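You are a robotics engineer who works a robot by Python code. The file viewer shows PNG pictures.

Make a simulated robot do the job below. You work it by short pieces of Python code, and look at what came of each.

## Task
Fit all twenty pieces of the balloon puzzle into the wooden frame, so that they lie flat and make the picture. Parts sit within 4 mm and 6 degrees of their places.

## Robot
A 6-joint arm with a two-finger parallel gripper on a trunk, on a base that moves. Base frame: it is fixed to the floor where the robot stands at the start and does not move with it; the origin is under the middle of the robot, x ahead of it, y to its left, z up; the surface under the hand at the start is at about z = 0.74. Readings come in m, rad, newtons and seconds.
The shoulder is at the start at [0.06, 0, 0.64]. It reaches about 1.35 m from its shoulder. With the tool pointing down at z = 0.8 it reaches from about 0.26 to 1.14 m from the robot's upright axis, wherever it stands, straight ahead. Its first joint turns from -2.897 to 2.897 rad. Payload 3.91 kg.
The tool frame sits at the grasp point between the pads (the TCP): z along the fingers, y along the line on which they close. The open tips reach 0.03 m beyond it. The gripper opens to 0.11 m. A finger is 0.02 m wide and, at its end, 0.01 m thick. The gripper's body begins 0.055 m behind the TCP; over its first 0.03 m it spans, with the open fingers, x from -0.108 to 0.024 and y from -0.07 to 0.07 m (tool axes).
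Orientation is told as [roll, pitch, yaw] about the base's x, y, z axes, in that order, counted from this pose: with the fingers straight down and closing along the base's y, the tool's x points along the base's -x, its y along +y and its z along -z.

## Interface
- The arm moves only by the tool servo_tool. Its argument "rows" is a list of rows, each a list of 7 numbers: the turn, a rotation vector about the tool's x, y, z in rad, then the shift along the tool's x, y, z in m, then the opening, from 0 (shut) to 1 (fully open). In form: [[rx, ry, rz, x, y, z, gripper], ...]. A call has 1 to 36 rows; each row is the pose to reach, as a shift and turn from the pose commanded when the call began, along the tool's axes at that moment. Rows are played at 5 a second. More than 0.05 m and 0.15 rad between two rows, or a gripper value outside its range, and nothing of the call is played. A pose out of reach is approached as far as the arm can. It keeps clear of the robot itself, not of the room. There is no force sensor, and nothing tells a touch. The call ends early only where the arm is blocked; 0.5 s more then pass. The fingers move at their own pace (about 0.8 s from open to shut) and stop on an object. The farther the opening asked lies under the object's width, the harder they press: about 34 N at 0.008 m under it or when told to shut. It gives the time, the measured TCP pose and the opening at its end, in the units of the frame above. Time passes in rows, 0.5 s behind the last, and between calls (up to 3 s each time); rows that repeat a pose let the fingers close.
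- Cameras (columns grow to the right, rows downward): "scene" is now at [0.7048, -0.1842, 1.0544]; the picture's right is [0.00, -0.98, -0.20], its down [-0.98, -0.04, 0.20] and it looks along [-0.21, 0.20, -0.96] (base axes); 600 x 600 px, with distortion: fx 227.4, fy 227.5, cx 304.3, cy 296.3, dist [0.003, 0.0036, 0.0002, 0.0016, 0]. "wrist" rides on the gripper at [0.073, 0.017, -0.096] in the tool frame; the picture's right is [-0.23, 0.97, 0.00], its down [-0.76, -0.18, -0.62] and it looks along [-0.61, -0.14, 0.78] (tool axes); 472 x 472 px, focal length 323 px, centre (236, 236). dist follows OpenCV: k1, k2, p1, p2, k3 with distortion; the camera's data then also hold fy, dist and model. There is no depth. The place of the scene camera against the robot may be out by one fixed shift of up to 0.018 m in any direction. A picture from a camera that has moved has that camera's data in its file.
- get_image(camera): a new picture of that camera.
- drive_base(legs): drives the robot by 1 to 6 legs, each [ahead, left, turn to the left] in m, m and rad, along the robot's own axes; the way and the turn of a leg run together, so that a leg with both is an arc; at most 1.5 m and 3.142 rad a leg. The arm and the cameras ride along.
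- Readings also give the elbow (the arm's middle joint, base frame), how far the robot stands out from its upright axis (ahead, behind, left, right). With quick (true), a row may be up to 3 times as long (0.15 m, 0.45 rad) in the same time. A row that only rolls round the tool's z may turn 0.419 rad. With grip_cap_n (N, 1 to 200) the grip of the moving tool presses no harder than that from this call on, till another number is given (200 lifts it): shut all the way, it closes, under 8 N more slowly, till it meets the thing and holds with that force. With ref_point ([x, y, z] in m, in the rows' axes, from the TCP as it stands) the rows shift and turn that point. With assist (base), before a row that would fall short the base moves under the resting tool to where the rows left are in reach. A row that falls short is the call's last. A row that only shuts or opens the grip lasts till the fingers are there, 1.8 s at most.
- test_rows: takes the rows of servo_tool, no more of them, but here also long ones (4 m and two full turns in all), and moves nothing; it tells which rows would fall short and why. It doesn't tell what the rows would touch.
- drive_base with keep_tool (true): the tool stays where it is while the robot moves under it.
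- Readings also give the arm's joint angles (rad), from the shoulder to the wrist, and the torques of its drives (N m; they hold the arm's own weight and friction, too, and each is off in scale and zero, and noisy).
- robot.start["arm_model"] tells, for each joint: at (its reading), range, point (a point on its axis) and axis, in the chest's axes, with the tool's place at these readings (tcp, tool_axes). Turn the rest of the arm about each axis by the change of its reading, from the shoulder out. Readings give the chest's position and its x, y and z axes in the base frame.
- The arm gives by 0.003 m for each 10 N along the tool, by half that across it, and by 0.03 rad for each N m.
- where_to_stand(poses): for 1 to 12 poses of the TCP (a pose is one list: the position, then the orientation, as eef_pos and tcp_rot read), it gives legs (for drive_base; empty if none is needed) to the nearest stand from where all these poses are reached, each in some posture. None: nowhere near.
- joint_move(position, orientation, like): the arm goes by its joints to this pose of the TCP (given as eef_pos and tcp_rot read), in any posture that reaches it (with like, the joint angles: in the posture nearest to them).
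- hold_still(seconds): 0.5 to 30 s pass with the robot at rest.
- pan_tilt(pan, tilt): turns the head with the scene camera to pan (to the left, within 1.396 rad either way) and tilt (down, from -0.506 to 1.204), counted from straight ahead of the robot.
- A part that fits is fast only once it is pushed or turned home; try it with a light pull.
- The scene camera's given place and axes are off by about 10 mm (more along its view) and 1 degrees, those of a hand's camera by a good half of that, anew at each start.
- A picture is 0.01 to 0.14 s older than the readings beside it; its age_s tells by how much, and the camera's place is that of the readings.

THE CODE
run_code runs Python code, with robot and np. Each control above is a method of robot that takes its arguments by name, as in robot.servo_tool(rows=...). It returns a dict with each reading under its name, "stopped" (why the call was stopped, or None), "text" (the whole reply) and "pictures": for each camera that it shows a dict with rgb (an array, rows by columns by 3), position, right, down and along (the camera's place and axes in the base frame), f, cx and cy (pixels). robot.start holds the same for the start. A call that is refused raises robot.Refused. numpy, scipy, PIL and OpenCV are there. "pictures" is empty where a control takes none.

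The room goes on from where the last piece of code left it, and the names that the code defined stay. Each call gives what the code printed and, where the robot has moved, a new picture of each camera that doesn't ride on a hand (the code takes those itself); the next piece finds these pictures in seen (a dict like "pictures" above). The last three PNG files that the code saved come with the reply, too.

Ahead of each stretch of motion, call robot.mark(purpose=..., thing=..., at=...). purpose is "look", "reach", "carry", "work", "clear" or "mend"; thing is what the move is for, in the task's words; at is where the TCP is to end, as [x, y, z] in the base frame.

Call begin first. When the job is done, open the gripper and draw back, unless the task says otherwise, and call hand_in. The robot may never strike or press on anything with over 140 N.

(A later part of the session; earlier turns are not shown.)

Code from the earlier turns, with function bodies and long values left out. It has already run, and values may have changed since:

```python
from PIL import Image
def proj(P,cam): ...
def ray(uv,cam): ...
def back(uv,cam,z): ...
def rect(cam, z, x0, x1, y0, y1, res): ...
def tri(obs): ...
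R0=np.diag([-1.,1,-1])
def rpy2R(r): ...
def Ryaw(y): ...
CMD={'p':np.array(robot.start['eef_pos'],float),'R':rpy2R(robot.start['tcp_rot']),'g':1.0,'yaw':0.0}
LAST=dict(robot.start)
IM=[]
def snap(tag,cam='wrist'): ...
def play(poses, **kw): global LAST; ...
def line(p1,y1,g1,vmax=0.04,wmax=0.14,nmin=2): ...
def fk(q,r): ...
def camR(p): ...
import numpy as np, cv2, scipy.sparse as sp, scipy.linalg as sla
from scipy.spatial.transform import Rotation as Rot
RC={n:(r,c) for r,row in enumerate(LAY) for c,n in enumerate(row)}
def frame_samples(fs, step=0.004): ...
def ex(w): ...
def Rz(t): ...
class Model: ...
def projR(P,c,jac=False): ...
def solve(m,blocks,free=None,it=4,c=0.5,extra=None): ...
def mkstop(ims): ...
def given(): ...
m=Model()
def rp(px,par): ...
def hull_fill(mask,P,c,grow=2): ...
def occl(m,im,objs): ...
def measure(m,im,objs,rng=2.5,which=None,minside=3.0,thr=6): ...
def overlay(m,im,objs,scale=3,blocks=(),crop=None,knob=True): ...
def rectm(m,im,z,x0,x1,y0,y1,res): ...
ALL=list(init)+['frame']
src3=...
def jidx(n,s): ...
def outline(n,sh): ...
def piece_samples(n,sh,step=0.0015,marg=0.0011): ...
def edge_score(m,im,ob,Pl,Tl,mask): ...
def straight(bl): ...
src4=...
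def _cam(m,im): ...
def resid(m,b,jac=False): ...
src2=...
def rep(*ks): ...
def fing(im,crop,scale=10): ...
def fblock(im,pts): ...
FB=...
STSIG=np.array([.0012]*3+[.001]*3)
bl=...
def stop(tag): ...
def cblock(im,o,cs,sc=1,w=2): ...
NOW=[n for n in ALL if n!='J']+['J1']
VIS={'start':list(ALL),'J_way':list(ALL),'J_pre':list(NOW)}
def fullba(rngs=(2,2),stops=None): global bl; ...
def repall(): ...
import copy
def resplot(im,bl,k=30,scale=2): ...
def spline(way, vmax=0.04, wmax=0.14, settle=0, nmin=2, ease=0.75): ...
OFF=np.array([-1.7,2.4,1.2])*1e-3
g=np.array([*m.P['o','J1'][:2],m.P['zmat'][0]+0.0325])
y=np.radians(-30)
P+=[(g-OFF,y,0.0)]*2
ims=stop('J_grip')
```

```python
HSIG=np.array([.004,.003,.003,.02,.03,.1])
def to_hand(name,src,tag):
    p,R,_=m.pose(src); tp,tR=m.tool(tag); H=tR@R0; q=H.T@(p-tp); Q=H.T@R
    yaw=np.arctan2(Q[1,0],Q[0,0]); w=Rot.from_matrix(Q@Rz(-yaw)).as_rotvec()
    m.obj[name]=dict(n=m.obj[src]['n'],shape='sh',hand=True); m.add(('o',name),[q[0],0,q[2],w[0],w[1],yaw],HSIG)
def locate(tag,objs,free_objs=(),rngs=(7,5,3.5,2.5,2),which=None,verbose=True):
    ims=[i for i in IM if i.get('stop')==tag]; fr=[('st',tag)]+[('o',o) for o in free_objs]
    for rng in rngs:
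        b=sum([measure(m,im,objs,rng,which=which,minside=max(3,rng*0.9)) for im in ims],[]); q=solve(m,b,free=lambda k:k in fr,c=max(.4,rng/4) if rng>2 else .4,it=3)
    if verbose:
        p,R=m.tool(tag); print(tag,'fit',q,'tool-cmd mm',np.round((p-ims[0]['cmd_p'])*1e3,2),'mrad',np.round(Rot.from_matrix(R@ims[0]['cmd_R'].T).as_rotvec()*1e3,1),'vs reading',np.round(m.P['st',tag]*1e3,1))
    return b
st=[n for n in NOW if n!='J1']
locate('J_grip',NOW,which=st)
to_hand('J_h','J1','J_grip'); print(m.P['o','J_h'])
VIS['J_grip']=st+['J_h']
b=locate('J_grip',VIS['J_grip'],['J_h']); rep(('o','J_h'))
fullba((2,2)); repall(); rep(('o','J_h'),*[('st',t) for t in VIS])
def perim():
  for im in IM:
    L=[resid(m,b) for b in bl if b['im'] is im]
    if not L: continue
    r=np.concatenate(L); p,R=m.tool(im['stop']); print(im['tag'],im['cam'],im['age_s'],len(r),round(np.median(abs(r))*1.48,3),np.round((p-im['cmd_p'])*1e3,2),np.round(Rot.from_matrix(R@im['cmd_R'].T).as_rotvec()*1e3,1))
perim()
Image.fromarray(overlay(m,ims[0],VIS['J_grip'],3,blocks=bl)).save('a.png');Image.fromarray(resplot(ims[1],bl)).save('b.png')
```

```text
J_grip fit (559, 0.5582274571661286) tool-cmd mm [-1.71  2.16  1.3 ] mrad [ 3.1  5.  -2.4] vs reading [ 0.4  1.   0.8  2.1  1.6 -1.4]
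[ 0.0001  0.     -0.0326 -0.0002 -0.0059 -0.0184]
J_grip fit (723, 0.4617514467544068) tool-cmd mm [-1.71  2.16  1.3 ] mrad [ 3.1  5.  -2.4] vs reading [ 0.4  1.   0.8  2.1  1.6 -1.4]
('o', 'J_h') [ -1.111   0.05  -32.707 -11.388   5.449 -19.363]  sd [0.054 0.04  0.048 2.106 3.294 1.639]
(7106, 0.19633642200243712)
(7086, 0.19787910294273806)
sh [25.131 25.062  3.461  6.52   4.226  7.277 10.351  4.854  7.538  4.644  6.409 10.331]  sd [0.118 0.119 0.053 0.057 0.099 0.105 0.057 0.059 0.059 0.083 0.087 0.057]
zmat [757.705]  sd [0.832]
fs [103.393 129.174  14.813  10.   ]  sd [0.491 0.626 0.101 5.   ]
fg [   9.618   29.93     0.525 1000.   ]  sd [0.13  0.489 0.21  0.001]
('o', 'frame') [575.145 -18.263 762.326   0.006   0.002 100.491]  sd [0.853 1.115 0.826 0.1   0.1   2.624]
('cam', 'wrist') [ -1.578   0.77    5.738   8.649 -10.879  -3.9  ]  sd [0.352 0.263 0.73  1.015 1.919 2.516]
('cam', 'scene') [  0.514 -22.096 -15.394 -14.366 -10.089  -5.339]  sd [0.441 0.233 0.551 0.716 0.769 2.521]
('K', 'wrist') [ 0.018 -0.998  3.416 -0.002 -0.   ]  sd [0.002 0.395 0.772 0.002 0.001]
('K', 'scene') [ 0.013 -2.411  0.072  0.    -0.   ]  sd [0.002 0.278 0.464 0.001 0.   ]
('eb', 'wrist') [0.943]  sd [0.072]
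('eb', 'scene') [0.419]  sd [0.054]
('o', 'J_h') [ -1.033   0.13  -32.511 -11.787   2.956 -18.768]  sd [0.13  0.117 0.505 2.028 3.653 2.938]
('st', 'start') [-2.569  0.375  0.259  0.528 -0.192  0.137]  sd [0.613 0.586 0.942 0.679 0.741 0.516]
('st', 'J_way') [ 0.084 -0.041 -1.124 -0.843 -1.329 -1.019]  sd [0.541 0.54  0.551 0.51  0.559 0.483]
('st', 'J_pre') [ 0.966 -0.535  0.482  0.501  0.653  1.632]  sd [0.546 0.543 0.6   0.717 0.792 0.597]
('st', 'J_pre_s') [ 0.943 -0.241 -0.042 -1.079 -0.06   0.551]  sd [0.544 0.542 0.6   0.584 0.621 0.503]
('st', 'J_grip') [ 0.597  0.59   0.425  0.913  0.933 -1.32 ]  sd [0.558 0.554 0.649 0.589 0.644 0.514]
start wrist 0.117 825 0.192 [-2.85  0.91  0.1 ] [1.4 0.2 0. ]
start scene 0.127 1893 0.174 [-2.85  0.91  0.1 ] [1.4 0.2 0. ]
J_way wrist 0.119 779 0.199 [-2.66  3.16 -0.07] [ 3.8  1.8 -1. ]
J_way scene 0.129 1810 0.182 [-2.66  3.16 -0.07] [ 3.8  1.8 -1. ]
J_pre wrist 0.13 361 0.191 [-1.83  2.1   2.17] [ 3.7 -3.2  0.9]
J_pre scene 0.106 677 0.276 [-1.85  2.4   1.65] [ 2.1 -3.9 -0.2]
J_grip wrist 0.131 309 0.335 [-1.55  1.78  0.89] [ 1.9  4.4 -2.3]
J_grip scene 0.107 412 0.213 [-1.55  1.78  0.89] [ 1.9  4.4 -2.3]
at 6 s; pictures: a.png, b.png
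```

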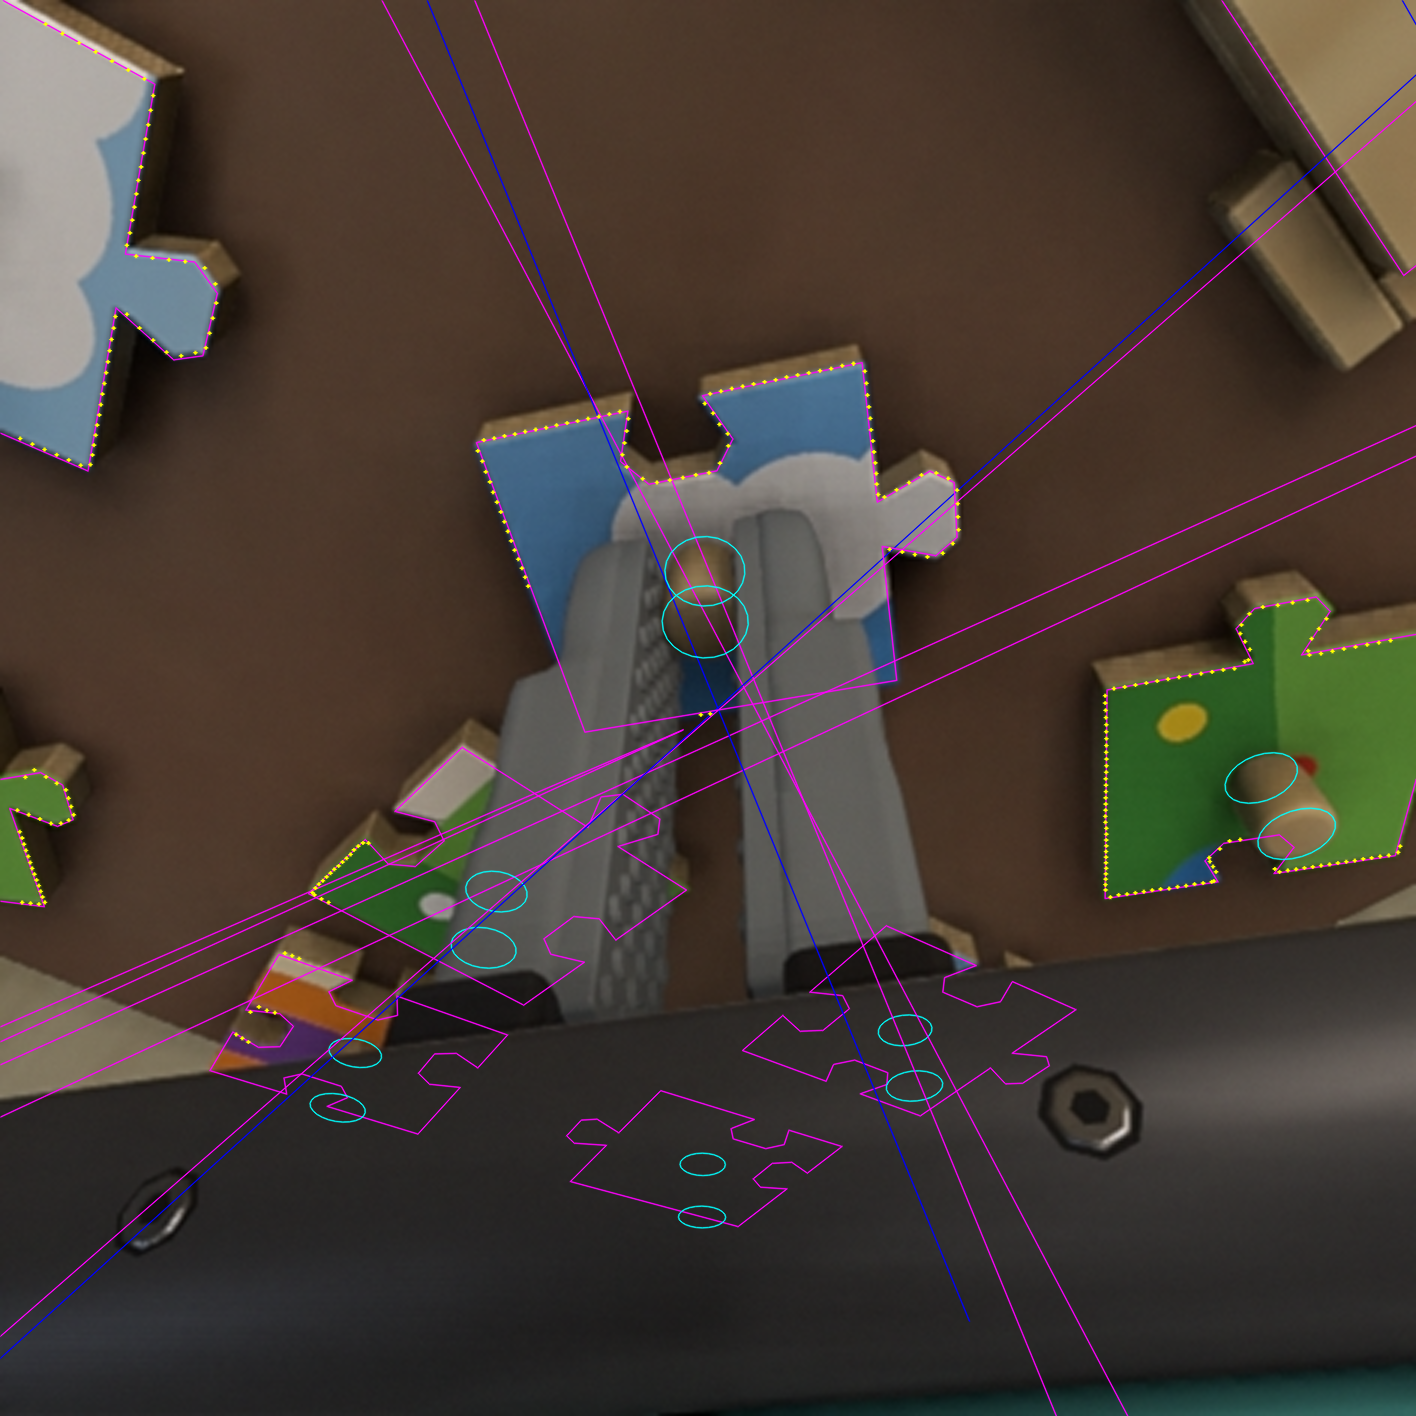

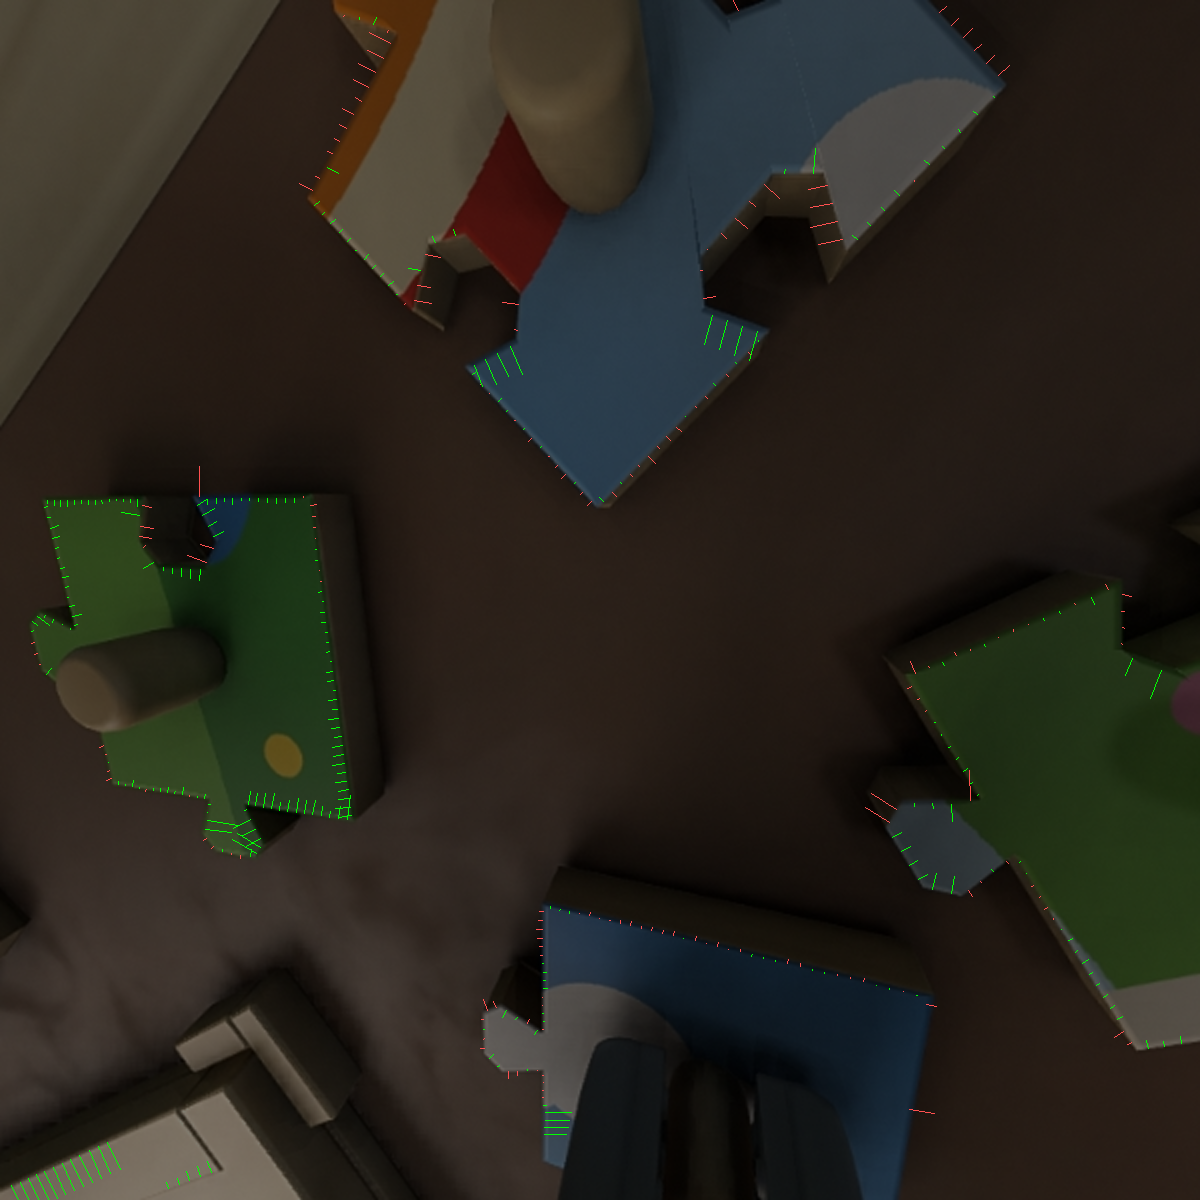

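```python
src5=r'''
def projR(P,c,jac=False):
    d=(P-c['position'])@c['R']; z=d[:,2].copy(); zz=np.where(np.abs(z)<1e-4,1e-4,z); x=d[:,0]/zz; y=d[:,1]/zz; x0,y0=x,y
    k1,k2,p1,p2,k3=c['dist']; r2=np.minimum(x*x+y*y,4.5); rad=1+k1*r2+k2*r2**2+k3*r2**3
    xc,yc=np.clip(x,-2.2,2.2),np.clip(y,-2.2,2.2)
    x,y=x*rad+2*p1*xc*yc+p2*(r2+2*xc*xc), y*rad+p1*(r2+2*yc*yc)+2*p2*xc*yc
    uv=np.stack([c['cx']+c['f']*x,c['cy']+c.get('fy',c['f'])*y],-1)
    if not jac: return uv,z
    Ju=c['f']/zz[:,None]*(c['R'][:,0]-x0[:,None]*c['R'][:,2]); Jv=c['f']/zz[:,None]*(c['R'][:,1]-y0[:,None]*c['R'][:,2])
    return uv,z,Ju,Jv
def _cam(m,im):
    p,R=m.tool(im['stop']); t,Q=m.mount[im['cam']]; d=m.P['cam',im['cam']]; k=m.P['K',im['cam']]
    if im['cam']=='scene' and ('ic',im['stop']) in m.P: d=d+m.P['ic',im['stop']]
    Rc=R@ex(d[3:])@Q; dist=np.array(im.get('dist',np.zeros(5)),float); dist[0]+=k[3]; dist[1]+=k[4]
    c=dict(f=im['f']*(1+k[0]),fy=im.get('fy',im['f'])*(1+k[0]),cx=im['cx']+k[1],cy=im['cy']+k[2],dist=dist,rgb=im['rgb'])
    c.update(position=p+R@(t+d[:3]),right=Rc[:,0],down=Rc[:,1],along=Rc[:,2],R=Rc); return c
Model.cam=_cam
'''
open('pz5.py','w').write(src5); exec(src5,globals())
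src4b=src4[src4.index('def resid'):].replace("    q=uv-","    if im['cam']=='scene' and ('ic',im['stop']) in m.P: J['ic',im['stop']]=J['cam','scene']\n    q=uv-"); exec(src4b,globals())
IM[5]['stop']='J_pre'; VIS.pop('J_pre_s')
ICSIG=np.array([.0005]*3+[.003]*3)
for t in VIS: m.add(('ic',t),np.zeros(6),ICSIG)
fullba((2,2,2)); repall(); rep(('o','J_h'),*[('ic',t) for t in VIS]); perim()
for a,b in zip(IM[0::2],IM[1::2]): print(camR(a).T@(b['position']-a['position'])*1e3,Rot.from_matrix(camR(a).T@camR(b)).as_rotvec())
print(LAST['head pan, tilt'])
Image.fromarray(resplot(ims[0],bl,scale=3)).save('a.png');Image.fromarray(resplot(ims[1],bl)).save('b.png')
```

```text
(7078, 0.16891397516225298)
(7081, 0.16445358009717187)
(7097, 0.16464141666489812)
sh [25.138 25.126  3.455  6.529  4.199  7.261 10.358  4.833  7.539  4.62   6.421 10.323]  sd [0.13  0.132 0.053 0.057 0.097 0.102 0.062 0.059 0.06  0.08  0.085 0.061]
zmat [757.848]  sd [0.953]
fs [103.356 129.098  14.848  10.   ]  sd [0.548 0.701 0.105 5.   ]
fg [   9.625   29.944    0.612 1000.   ]  sd [0.138 0.489 0.206 0.001]
('o', 'frame') [575.168 -18.211 762.449   0.007   0.    100.059]  sd [0.935 1.231 0.943 0.1   0.1   2.651]
('cam', 'wrist') [-1.736  0.924  5.537  8.125 -9.056 -3.875]  sd [0.409 0.284 0.766 1.085 2.489 2.528]
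('cam', 'scene') [  1.263 -22.29  -15.039 -13.841 -10.951  -4.357]  sd [0.557 0.36  0.646 1.735 1.741 2.933]
('K', 'wrist') [ 0.016 -0.491  3.171 -0.     0.   ]  sd [0.003 0.414 0.912 0.002 0.001]
('K', 'scene') [ 0.011 -1.957  0.129  0.001 -0.   ]  sd [0.003 0.388 0.477 0.001 0.   ]
('eb', 'wrist') [0.988]  sd [0.071]
('eb', 'scene') [0.384]  sd [0.054]
('o', 'J_h') [ -1.184   0.201 -32.074 -13.03   -0.748 -18.937]  sd [0.184 0.13  0.562 2.034 3.534 2.933]
('ic', 'start') [ 0.821 -0.256  0.138 -0.028 -0.334 -0.535]  sd [0.435 0.374 0.424 1.666 1.749 1.565]
('ic', 'J_way') [-0.325 -0.129 -0.047  0.423 -0.846 -0.28 ]  sd [0.287 0.274 0.267 1.594 1.619 1.543]
('ic', 'J_pre') [-0.339  0.131  0.088  0.436 -0.634  0.335]  sd [0.305 0.278 0.299 1.604 1.678 1.552]
('ic', 'J_grip') [-0.155  0.229 -0.196 -1.143  1.569  0.382]  sd [0.332 0.286 0.325 1.629 1.697 1.565]
start wrist 0.117 823 0.131 [-2.25  1.14 -0.12] [ 1.2 -0.2 -0. ]
start scene 0.127 1900 0.146 [-2.25  1.14 -0.12] [ 1.2 -0.2 -0. ]
J_way wrist 0.119 779 0.145 [-2.52  3.2   0.12] [ 4.4  2.7 -0.5]
J_way scene 0.129 1799 0.167 [-2.52  3.2   0.12] [ 4.4  2.7 -0.5]
J_pre wrist 0.13 360 0.172 [-1.79  2.11  2.13] [ 3.2 -3.1  0.6]
J_pre scene 0.106 677 0.282 [-1.79  2.11  2.13] [ 3.2 -3.1  0.6]
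J_grip wrist 0.131 304 0.181 [-1.38  1.26  0.92] [ 1.   3.7 -1.8]
J_grip scene 0.107 435 0.261 [-1.38  1.26  0.92] [ 1.   3.7 -1.8]
[ 44.5797  63.081  163.1184] [ 0.3736 -1.2841  2.6472]
[ 44.806   62.4444 164.1837] [ 0.3745 -1.2844  2.6484]
[ 44.8276  63.0579 165.3914] [ 0.3715 -1.2856  2.6473]
[ 44.6718  63.1195 163.3085] [ 0.3718 -1.285   2.6495]
[0.204, 0.208]
at 6 s; pictures: a.png, b.png
```

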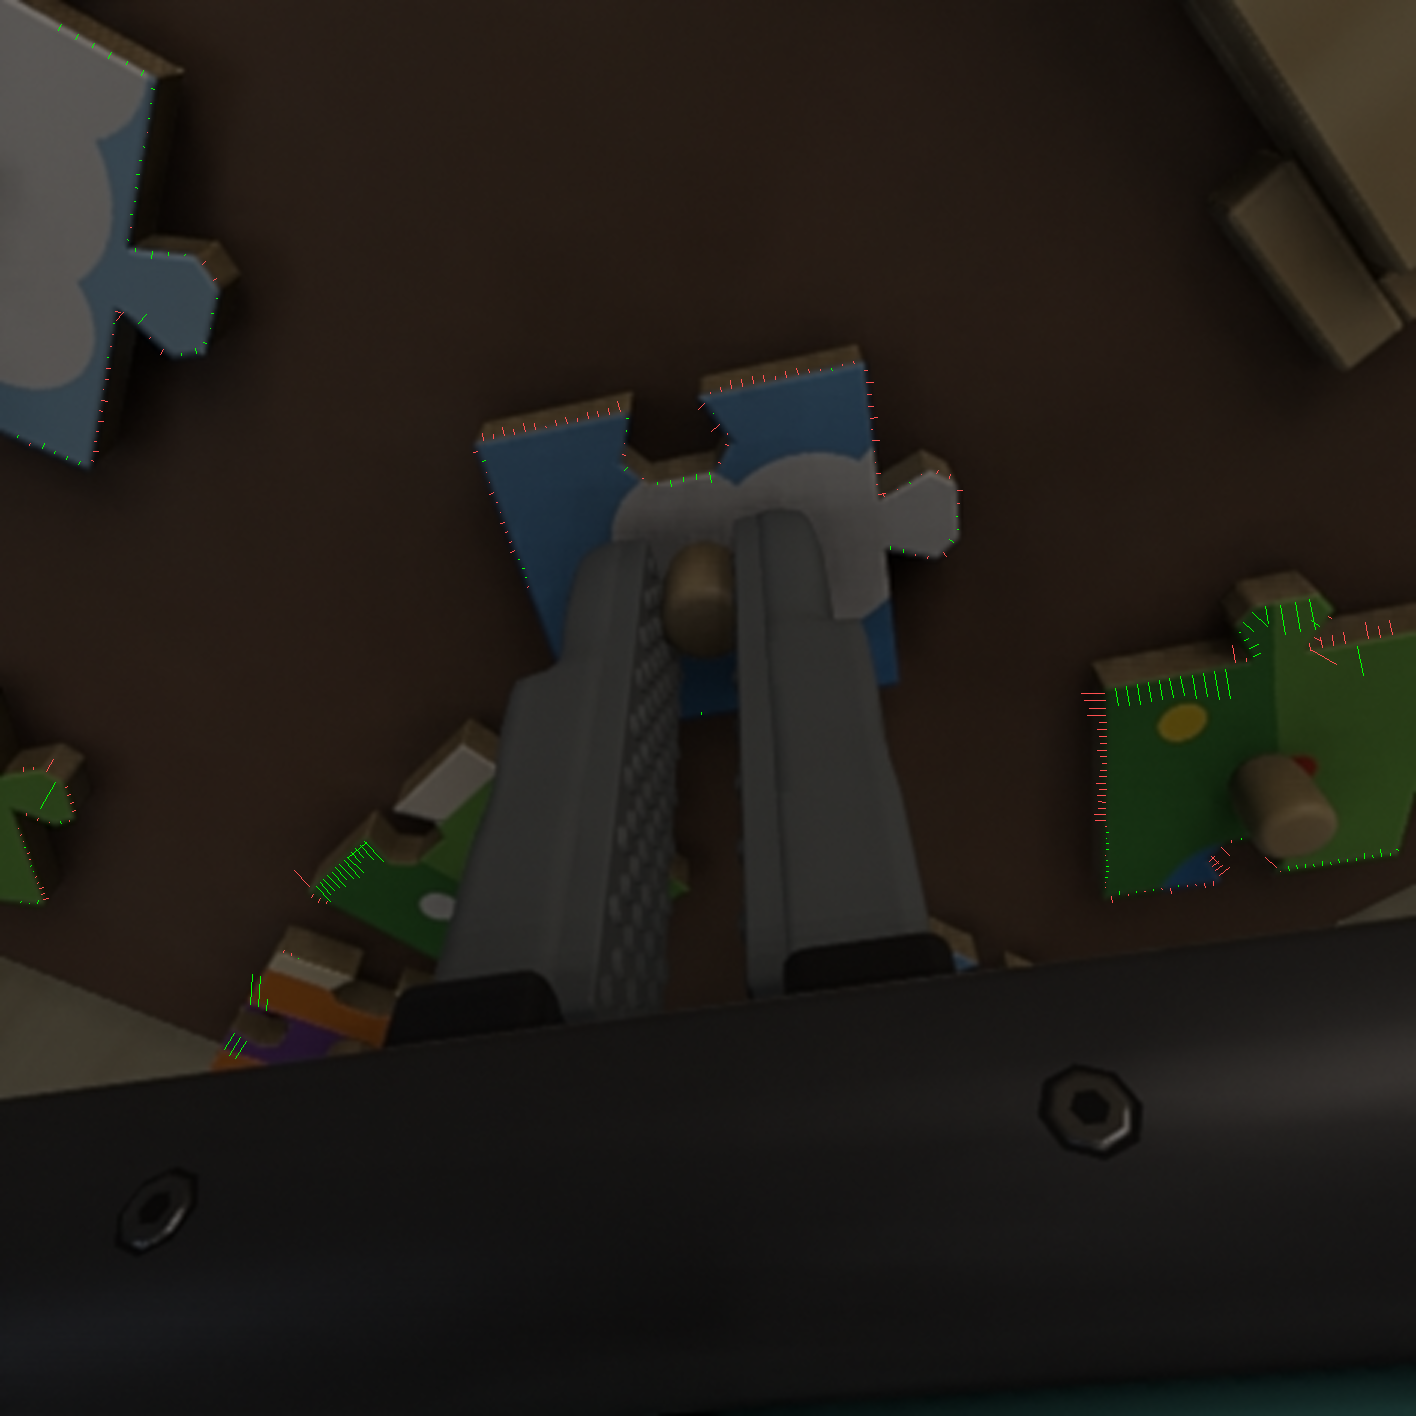

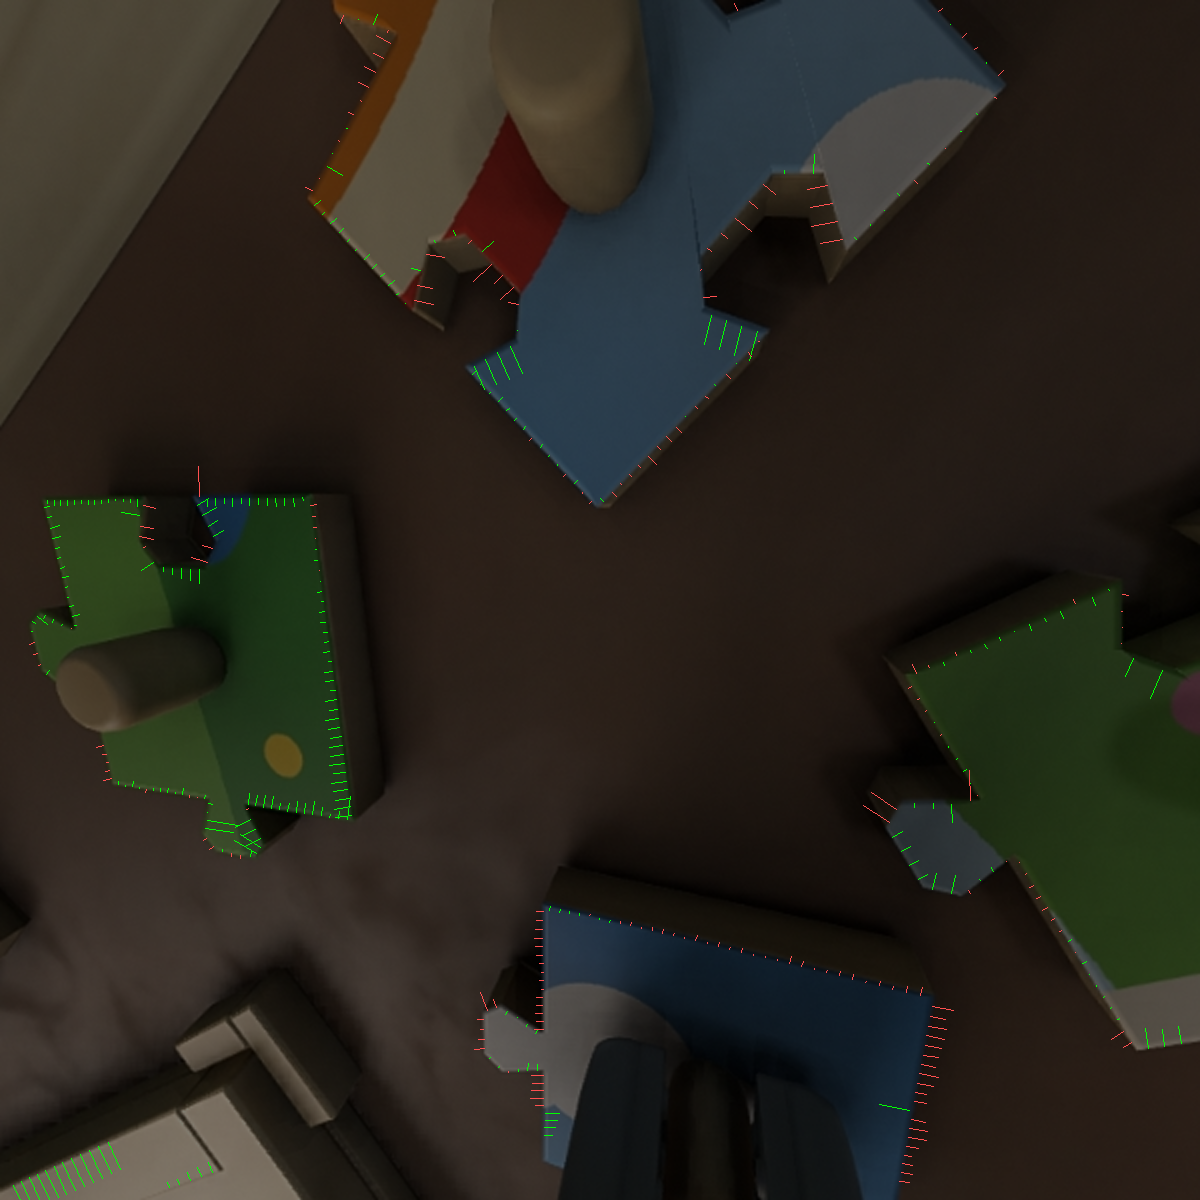

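```python
src5=src5.replace("fy=im.get('fy',im['f'])*(1+k[0])","fy=im.get('fy',im['f'])*(1+k[0]+k[5])").replace("dist[1]+=k[4]","dist[1]+=k[4]; dist[2]+=k[6]; dist[3]+=k[7]"); exec(src5,globals())
src4b=src4b.replace("qn*r2,qn*r2*r2],1)","qn*r2,qn*r2*r2,q[:,1]*b['n'][:,1],(2*q[:,0]*q[:,1]*b['n'][:,0]+((q**2).sum(1)+2*q[:,1]**2)*b['n'][:,1])/c['f'],(2*q[:,0]*q[:,1]*b['n'][:,1]+((q**2).sum(1)+2*q[:,0]**2)*b['n'][:,0])/c['f']],1)"); exec(src4b,globals())
for c in('wrist','scene'):
    k=('K',c); m.P[k]=np.r_[m.P[k],0,0,0]; m.P0[k]=np.zeros(8); m.SIG[k]=np.array([.02,3,3,.01,.003,.005,.002,.002])
GAM=1.0
src2=src2.replace("im['rgb'][...,k].astype(np.float32),(0,0),0.5)","(255*(im['rgb'][...,k]/255.)**GAM).astype(np.float32),(0,0),0.5)")
src2=src2.replace("g=np.linalg.norm(pr[:,4:]-pr[:,:-4],axis=-1); s=s[2:-2]","nr=GAM*((np.maximum(pr,0).mean(1,keepdims=True)+1)/255)**((GAM-1)/GAM); g=np.linalg.norm((pr[:,4:]-pr[:,:-4])/(nr if PERCH else nr.mean(-1,keepdims=True))*CW,axis=-1); s=s[2:-2]")
src2=src2.replace("lum=pr.mean(-1)+8","lum=255*(np.maximum(pr.mean(-1),0)/255)**(1/GAM)+8")
exec(src2,globals())
for GAM,PERCH,CW in((1.0,0,np.ones(3)),(2.2,1,np.ones(3)),(2.2,0,np.ones(3)),(1.6,0,np.ones(3))):
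    for im in IM: im.pop('fl',None)
    print(GAM,PERCH); fullba((2,2)); rep(('eb','wrist'),('eb','scene'),('K','wrist'),('K','scene'),'sh'); print([round(np.median(abs(np.concatenate([resid(m,b) for b in bl if b['im'] is im])))*1.48,3) for im in IM]); 
    for t in VIS: print(np.round(m.P['ic',t]*1e3,2))
```

```text
1.0 0
(7091, 0.16061198191042186)
(7078, 0.16241419300178397)
('eb', 'wrist') [0.977]  sd [0.071]
('eb', 'scene') [0.369]  sd [0.055]
('K', 'wrist') [ 0.015 -0.465  2.834 -0.001  0.001  0.001  0.    -0.   ]  sd [0.003 1.024 1.676 0.003 0.003 0.003 0.001 0.001]
('K', 'scene') [ 0.009 -2.772 -0.89   0.001 -0.     0.002 -0.001 -0.001]  sd [0.005 0.654 0.686 0.001 0.    0.001 0.    0.   ]
sh [25.165 25.166  3.462  6.542  4.223  7.267 10.378  4.837  7.546  4.626  6.431 10.331]  sd [0.14  0.141 0.053 0.059 0.097 0.104 0.065 0.06  0.063 0.081 0.087 0.065]
[np.float64(0.137), np.float64(0.135), np.float64(0.14), np.float64(0.166), np.float64(0.172), np.float64(0.311), np.float64(0.179), np.float64(0.232)]
[ 0.64 -0.07  0.06 -0.2  -0.8  -0.97]
[-0.44 -0.1  -0.09  0.31 -0.55 -0.42]
[-0.27  0.04  0.13  0.51 -0.22  0.59]
[ 0.07  0.11 -0.11 -0.97  1.28  0.73]
2.2 1
(7073, 0.1510320703633782)
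(7074, 0.1509660969993109)
('eb', 'wrist') [0.585]  sd [0.076]
('eb', 'scene') [0.093]  sd [0.057]
('K', 'wrist') [ 0.016 -0.831  2.588  0.     0.     0.001 -0.    -0.001]  sd [0.003 1.023 1.675 0.003 0.003 0.003 0.001 0.001]
('K', 'scene') [ 0.01  -2.763 -0.165  0.001 -0.     0.002  0.    -0.001]  sd [0.005 0.669 0.697 0.001 0.    0.001 0.    0.   ]
sh [25.1   25.082  3.4    6.466  4.157  7.329 10.377  4.892  7.618  4.634  6.357 10.332]  sd [0.14  0.142 0.054 0.058 0.096 0.103 0.065 0.059 0.063 0.083 0.088 0.065]
[np.float64(0.131), np.float64(0.136), np.float64(0.13), np.float64(0.157), np.float64(0.136), np.float64(0.211), np.float64(0.159), np.float64(0.25)]
[ 0.59 -0.05  0.03 -0.58 -0.5  -0.51]
[-0.38 -0.13 -0.09  0.09 -0.79 -0.11]
[-0.23  0.01  0.13  0.49 -0.56  0.25]
[ 0.03  0.15 -0.09 -0.34  1.62  0.28]
2.2 0
(7073, 0.14803107604697358)
(7077, 0.1492202897768537)
('eb', 'wrist') [0.577]  sd [0.076]
('eb', 'scene') [0.076]  sd [0.057]
('K', 'wrist') [ 0.015 -0.893  2.572  0.     0.     0.001 -0.    -0.001]  sd [0.003 1.022 1.674 0.003 0.003 0.003 0.001 0.001]
('K', 'scene') [ 0.01  -2.738 -0.305  0.001 -0.     0.002  0.    -0.001]  sd [0.005 0.673 0.702 0.001 0.    0.001 0.    0.   ]
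sh [25.104 25.097  3.395  6.478  4.16   7.338 10.382  4.881  7.624  4.663  6.365 10.32 ]  sd [0.14  0.142 0.054 0.058 0.095 0.103 0.065 0.06  0.063 0.087 0.088 0.065]
[np.float64(0.13), np.float64(0.135), np.float64(0.127), np.float64(0.153), np.float64(0.137), np.float64(0.209), np.float64(0.146), np.float64(0.232)]
[ 0.58 -0.04  0.02 -0.7  -0.28 -0.49]
[-0.4  -0.13 -0.09  0.02 -0.49 -0.13]
[-0.23  0.    0.16  0.42 -0.41  0.2 ]
[ 0.06  0.14 -0.1  -0.08  0.93  0.33]
1.6 0
(7077, 0.15316011801659532)
(7074, 0.1514174094807328)
('eb', 'wrist') [0.772]  sd [0.073]
('eb', 'scene') [0.224]  sd [0.056]
('K', 'wrist') [ 0.015 -0.851  2.81   0.     0.     0.001  0.    -0.001]  sd [0.003 1.025 1.674 0.003 0.003 0.003 0.001 0.001]
('K', 'scene') [ 0.01  -2.63  -0.625  0.001 -0.     0.002 -0.    -0.001]  sd [0.005 0.67  0.705 0.001 0.    0.001 0.    0.   ]
sh [25.124 25.141  3.414  6.487  4.184  7.339 10.387  4.86   7.597  4.654  6.398 10.335]  sd [0.14  0.142 0.054 0.058 0.096 0.104 0.066 0.057 0.064 0.093 0.09  0.065]
[np.float64(0.13), np.float64(0.134), np.float64(0.13), np.float64(0.157), np.float64(0.146), np.float64(0.234), np.float64(0.166), np.float64(0.212)]
[ 0.61 -0.04  0.02 -0.59 -0.24 -0.53]
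[-0.43 -0.12 -0.08  0.05 -0.23 -0.19]
[-0.26  0.01  0.18  0.39 -0.01  0.15]
[ 0.08  0.13 -0.14 -0.17  0.21  0.47]
at 6 s; pictures: none, as the robot has not moved
```

```python
GAM,PERCH=2.2,0
for im in IM: im.pop('fl',None)
ICSIG=np.array([.0002]*3+[.0007]*3)
for t in VIS: m.SIG['ic',t]=ICSIG
fullba((2,2)); repall()
def depthprof(im,ob,Pl,ds):
    c=m.cam(im); p,R,_=m.pose(ob,im['stop']); out=[]
    for d in ds:
        uv=projR((Pl-[0,0,d])@R.T+p,c)[0].astype(np.float32)
        out.append(cv2.remap(im['rgb'].astype(np.float32),uv[None,:,0],uv[None,:,1],cv2.INTER_CUBIC)[0].mean(0))
    return np.array(out)
ds=np.arange(-0.002,0.014,0.0005)
def showprof(name,pr):
    g=np.linalg.norm(np.diff(pr,axis=0),axis=1); print(name,' '.join('%.2f:%d'%((d+.00025)*1e3,x) for d,x in zip(ds,g) if x>3))
a=m.P['sh'][0]; t=np.linspace(-.02,.02,20)
showprof('J top side',depthprof(IM[7],'J_h',np.c_[np.full(20,a),t,0*t],ds))
showprof('E bottom side',depthprof(IM[7],'E',np.c_[np.full(20,-a),t,0*t],ds))
t2=np.linspace(.011,.022,10); showprof('J wrist',depthprof(IM[6],'J_h',np.c_[np.full(10,-a),t2,0*t2],ds))
hx,hy=m.P['fs'][:2]
t=np.linspace(-.12,-.06,20); showprof('frame near',depthprof(IM[3],'frame',np.c_[np.full(20,-hx),t,0*t],ds))
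t=np.linspace(-.05,.08,20); showprof('frame left',depthprof(IM[3],'frame',np.c_[t,np.full(20,hy),0*t],ds))
t=np.linspace(-.12,-.1,20); showprof('frame far',depthprof(IM[4],'frame',np.c_[np.full(20,hx),t,0*t],ds))
Image.fromarray(overlay(m,IM[7],['frame'],6,crop=(0,440,250,600))).save('a.png')
Image.fromarray(overlay(m,IM[5],['frame'],5,crop=(0,380,330,600))).save('b.png')
```

```text
(7069, 0.14922427799099883)
(7083, 0.1495493734730493)
sh [25.104 25.122  3.397  6.471  4.169  7.353 10.386  4.893  7.625  4.726  6.354 10.321]  sd [0.134 0.135 0.053 0.057 0.095 0.102 0.063 0.057 0.062 0.092 0.089 0.063]
zmat [757.957]  sd [0.945]
fs [103.371 129.29   14.785  10.   ]  sd [0.557 0.716 0.107 5.   ]
fg [   9.642   29.942    0.67  1000.   ]  sd [0.136 0.489 0.231 0.001]
('o', 'frame') [574.9   -17.929 762.691   0.003  -0.007 100.37 ]  sd [0.927 1.24  0.936 0.1   0.1   2.691]
('cam', 'wrist') [-1.806  0.866  5.592  9.586 -7.433 -3.124]  sd [0.529 0.289 0.789 2.117 2.807 2.824]
('cam', 'scene') [  0.67  -21.951 -15.34  -14.125 -12.051  -4.022]  sd [0.492 0.276 0.582 1.62  1.658 2.627]
('K', 'wrist') [ 0.014 -1.088  2.697  0.001  0.     0.001  0.    -0.001]  sd [0.003 0.975 1.639 0.003 0.003 0.003 0.001 0.001]
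('K', 'scene') [ 0.01  -2.444 -1.02   0.001 -0.     0.002 -0.    -0.   ]  sd [0.004 0.574 0.646 0.001 0.    0.001 0.    0.   ]
('eb', 'wrist') [0.588]  sd [0.075]
('eb', 'scene') [0.086]  sd [0.056]
J top side -0.25:22 0.25:36 0.75:23 1.25:10 5.75:3 6.25:4 6.75:6 7.25:3 7.75:26 8.75:6 9.25:8 9.75:6 10.25:5 10.75:4 11.25:3
E bottom side -0.75:3 -0.25:26 0.25:17 0.75:18 1.25:25 4.25:3 4.75:3 5.25:3 5.75:3 6.25:4 6.75:7 7.25:12 7.75:14 8.25:4 8.75:5 9.25:6 9.75:7 10.25:6 10.75:4 11.25:3 11.75:3 12.25:3
J wrist -1.75:14 -1.25:12 -0.75:11 -0.25:18 0.25:25 0.75:22 1.25:14 1.75:7 2.25:3 5.75:10 6.25:20 6.75:26 7.25:22 7.75:12 8.25:3
frame near -1.25:3 -0.75:6 -0.25:39 0.25:65 0.75:47 1.25:14 2.75:4 3.25:3 3.75:3 4.25:3 4.75:3 6.25:4 7.25:19 7.75:26 8.25:9 8.75:3 9.25:6 9.75:12 10.25:17 10.75:15 11.25:12 11.75:10 12.25:8 12.75:8 13.25:8
frame left -1.75:6 -1.25:11 -0.75:24 -0.25:106 0.25:91 0.75:45 1.25:9 2.75:3 3.25:3 3.75:3 4.25:4 6.25:4 6.75:8 7.25:5 7.75:29 8.25:27 8.75:10 9.25:7 9.75:14 10.25:15 10.75:18 11.25:15 11.75:16 12.25:15 12.75:14 13.25:11
frame far -1.75:16 -1.25:4 -0.75:8 -0.25:9 0.25:9 0.75:14 1.25:6 1.75:3 2.25:4 3.75:4 4.25:4 5.75:3 7.25:7 7.75:9 9.25:4 9.75:8 11.25:6 11.75:7 13.25:7
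at 6 s; pictures: a.png, b.png
```

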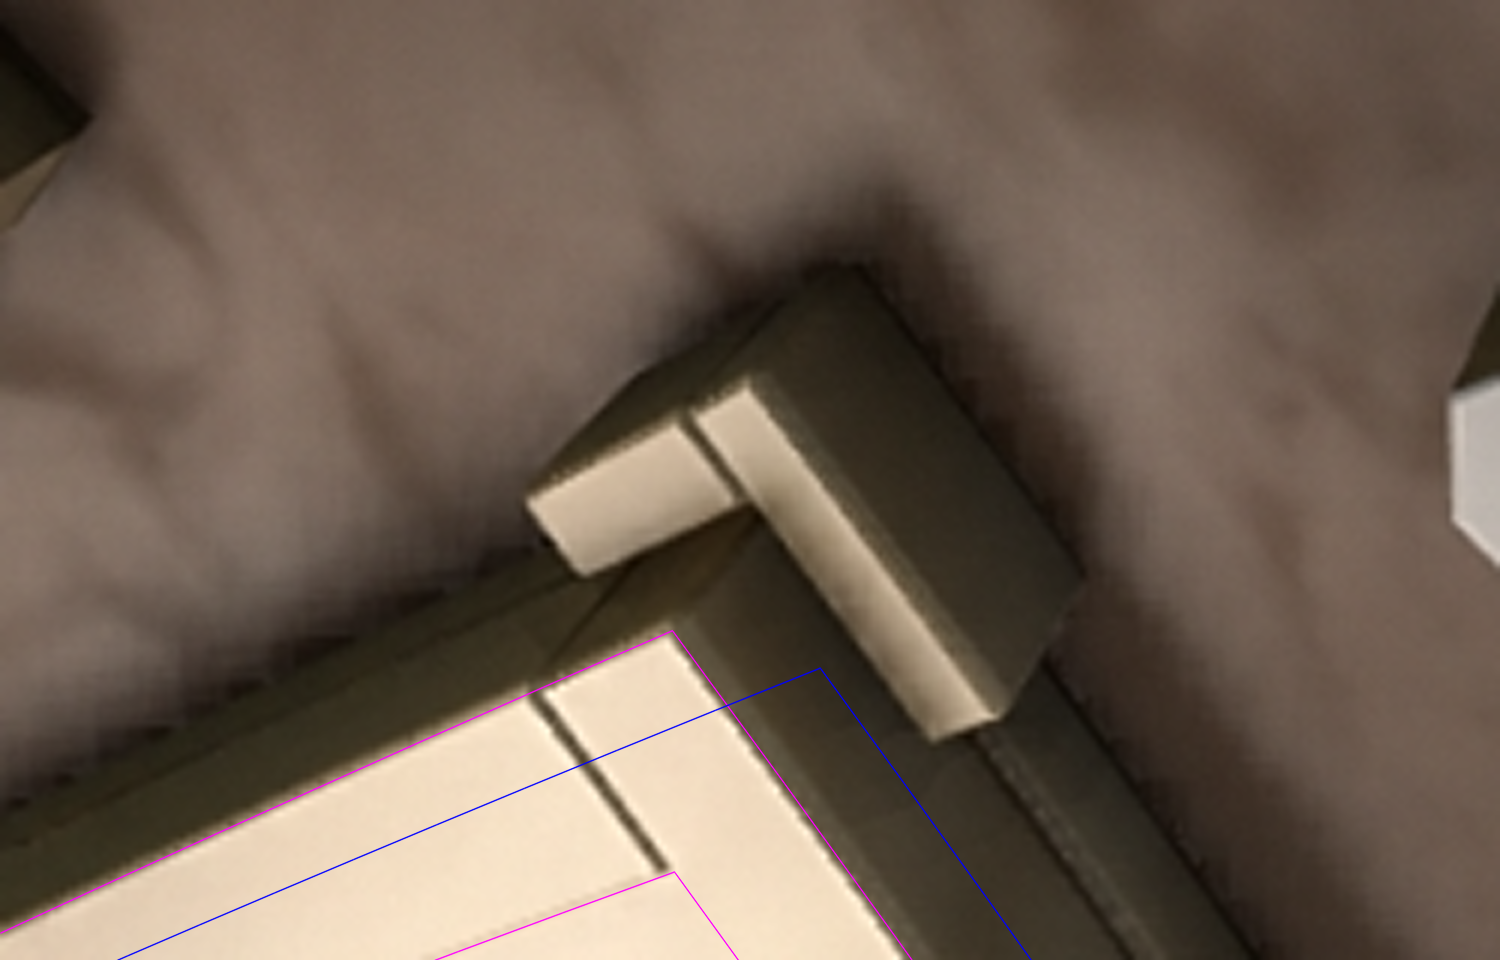

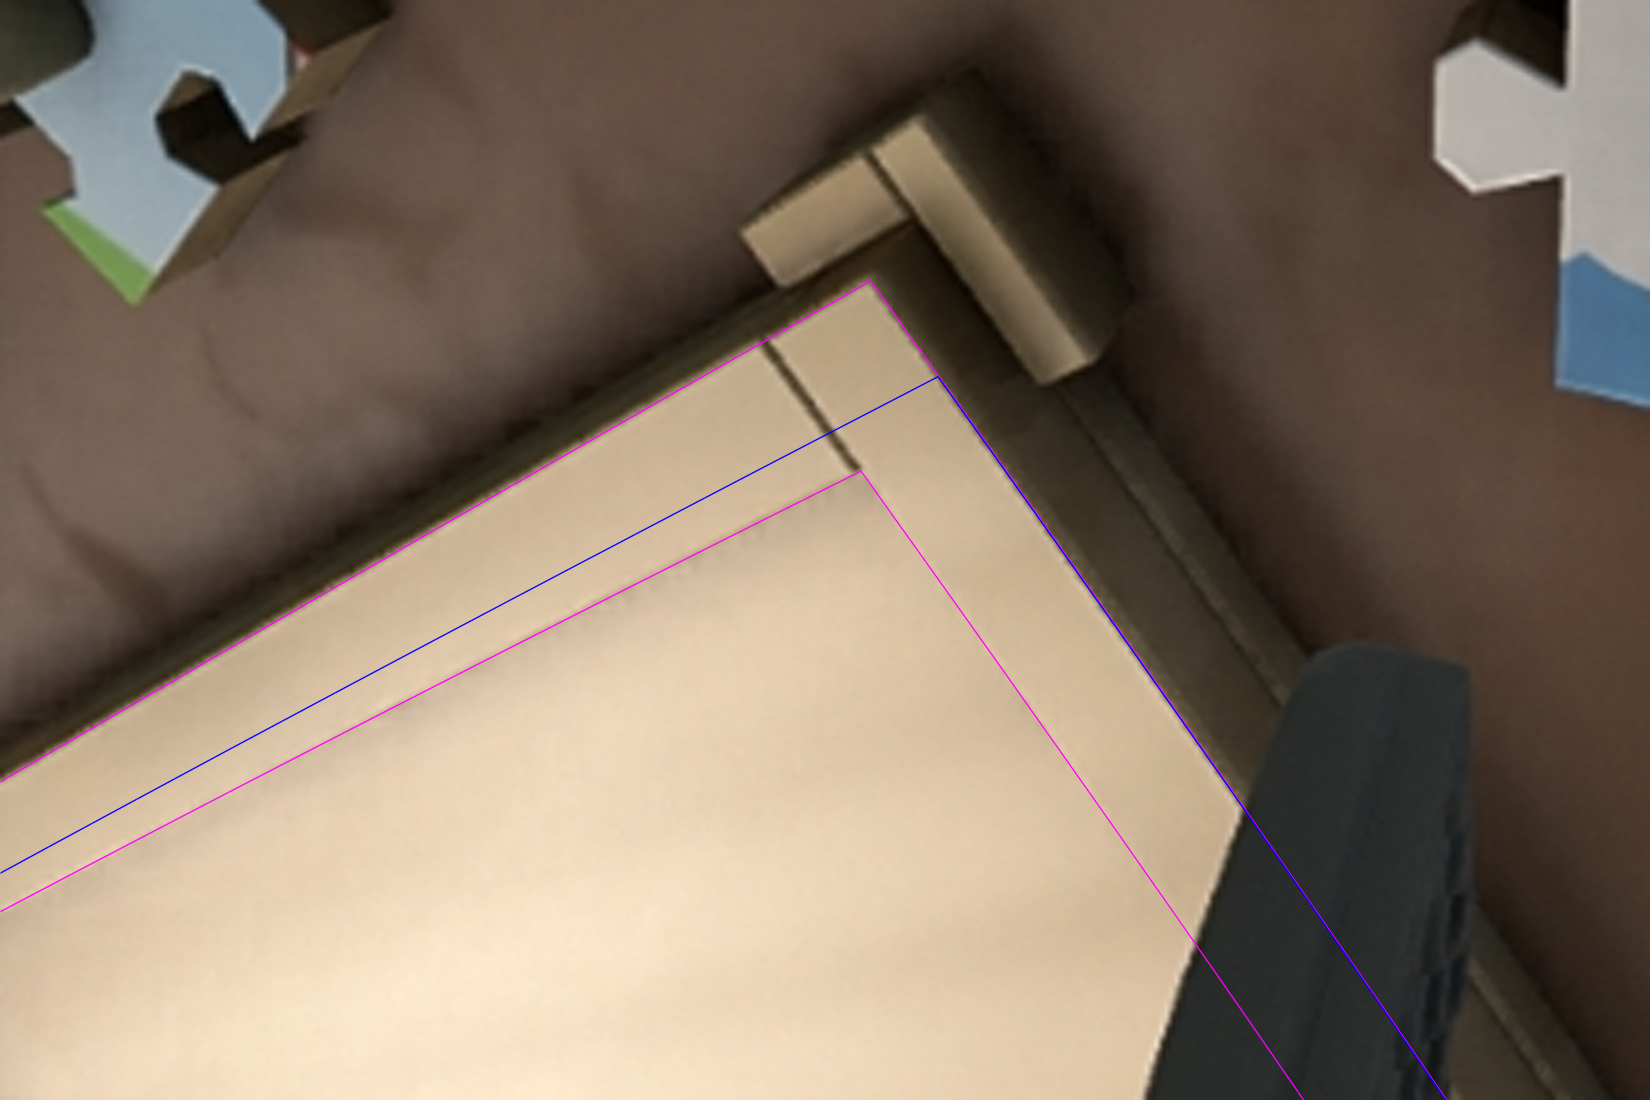

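```python
THICK=0.0078; m.P['fs'][3]=m.P0['fs'][3]=0.0078
src2=src2.replace("THICK=0.010","THICK=0.0078").replace("th=0.010;","th=0.0078;"); exec(src2,globals()); exec(src3.replace("_C={}",""),globals())
def pitch(): return (2*m.P['fs'][0]+2*m.P['fs'][1]-2*0.0008)/9
def slot(n):
    r,c=RC[n]; p,R,_=m.pose('frame'); return p+R@np.array([(1.5-r)*pitch(),(2-c)*pitch(),0]),m.P['o','frame'][5]
def sm(t): t=np.clip(t,0,1); return t*t*(3-2*t)
def trap(t,a=0.3):
    t=np.clip(t,0,1); f=lambda x:(x/2-a/(2*np.pi)*np.sin(np.pi*x/a))/(1-a)
    return np.where(t<a,f(t),np.where(t>1-a,1-f(1-t),(t-a/2)/(1-a)))
def arc(p1,y1,g1,zc,up=3.,down=3.5,t0=1.,t1=1.,gs=1.,settle=1):
    p0,y0,g0=CMD['p'],CMD['yaw'],CMD['g']; p1=np.array(p1,float)
    for N in range(6,40):
        t=np.arange(N+1.); a=min(.45,3.5/(N-t0-t1)); s=trap((t-t0)/(N-t0-t1),a)
        z=np.where(t<=up,p0[2]+(zc-p0[2])*sm(t/up),p1[2]+(zc-p1[2])*sm((N-t)/down))
        P=np.c_[p0[:2]+(p1[:2]-p0[:2])*s[:,None],z]; Y=y0+(y1-y0)*s; G=g0+(g1-g0)*sm((t-gs)/3)
        if N>=up+down and np.linalg.norm(np.diff(P,axis=0),axis=1).max()<=0.046 and np.abs(np.diff(Y)).max()<=0.146: break
    o=[(P[i],Y[i],G[i]) for i in range(1,N+1)]
    return o+[o[-1]]*settle
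def wrap(a): return (a+np.pi)%(2*np.pi)-np.pi
def tool_for(h,p,th,near):
    d=m.P['o',h]; y=near+wrap(th-d[5]-near); return p-Rz(y)@d[:3],y
def stop(tag):
    ims=[snap(tag,'wrist'),snap(tag,'scene')]
    for p in ims: p['stop']=tag
    m.stops[tag]=mkstop(ims); m.add(('st',tag),np.zeros(6),STSIG); m.add(('ic',tag),np.zeros(6),ICSIG)
    return ims
def slot_err(o,tag=None):
    p,R,_=m.pose(o,tag); s,th=slot(m.obj[o]['n']); e=Rz(-th)@(p-s); yaw=np.arctan2(R[1,0],R[0,0])
    return e,wrap(yaw-th),Rz(-th)@R[:,2]
def clone(new,old,sig):
    m.obj[new]=dict(m.obj[old]); m.add(('o',new),m.P['o',old].copy(),sig)
STATIC=[n for n in ALL if n!='J']
OFF=np.array([-1.5,1.8,1.0])*1e-3
s,th=slot('J'); print(pitch(),s,th)
tp,y=tool_for('J_h',s+[0,0,THICK+0.003],th,CMD['yaw'])
robot.mark(purpose='carry',thing='puzzle piece: top right corner (cloud)',at=(tp-[0,0,THICK+.003]).tolist())
P=arc(tp-OFF,y,0.0,0.828); print(len(P))
r=play(P)
ims=stop('J_hov'); clone('J_h2','J_h',np.array([.001,.001,.001,.02,.02,.02])); VIS['J_hov']=STATIC+['J_h2']
locate('J_hov',VIS['J_hov'],['J_h2']); rep(('o','J_h'),('o','J_h2')); print(slot_err('J_h2','J_hov'))
Image.fromarray(overlay(m,ims[0],VIS['J_hov'],3)).save('a.png');Image.fromarray(overlay(m,ims[1],VIS['J_hov'],2)).save('b.png')
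```

```text
0.051524717938097805 [ 0.6621 -0.1127  0.7627] 0.10036979679044782
11
t 8.4 pos [0.6622, -0.1133, 0.8062] rot [0.001, -0.003, 0.122] open 0.0107 err mm [-2.6  1.2  1.6] stopped None
J_hov fit (427, 0.35693333287910495) tool-cmd mm [-2.4  -0.09  2.68] mrad [ 3.1 -2.3  1.2] vs reading [-0.2 -1.4  1.   0.8 -0.3 -0.1]
('o', 'J_h') [ -1.199   0.162 -32.141 -13.007  -1.377 -20.502]  sd 
('o', 'J_h2') [ -1.149   0.267 -32.052 -32.197 -16.365 -26.245]  sd [0.071 0.042 0.077 3.634 4.91  1.469]
(array([-0.0009, -0.0016,  0.0126]), np.float64(-0.004310328282111975), array([-0.0197,  0.0289,  0.9994]))
at 8 s; pictures: scene, a.png, b.png
```

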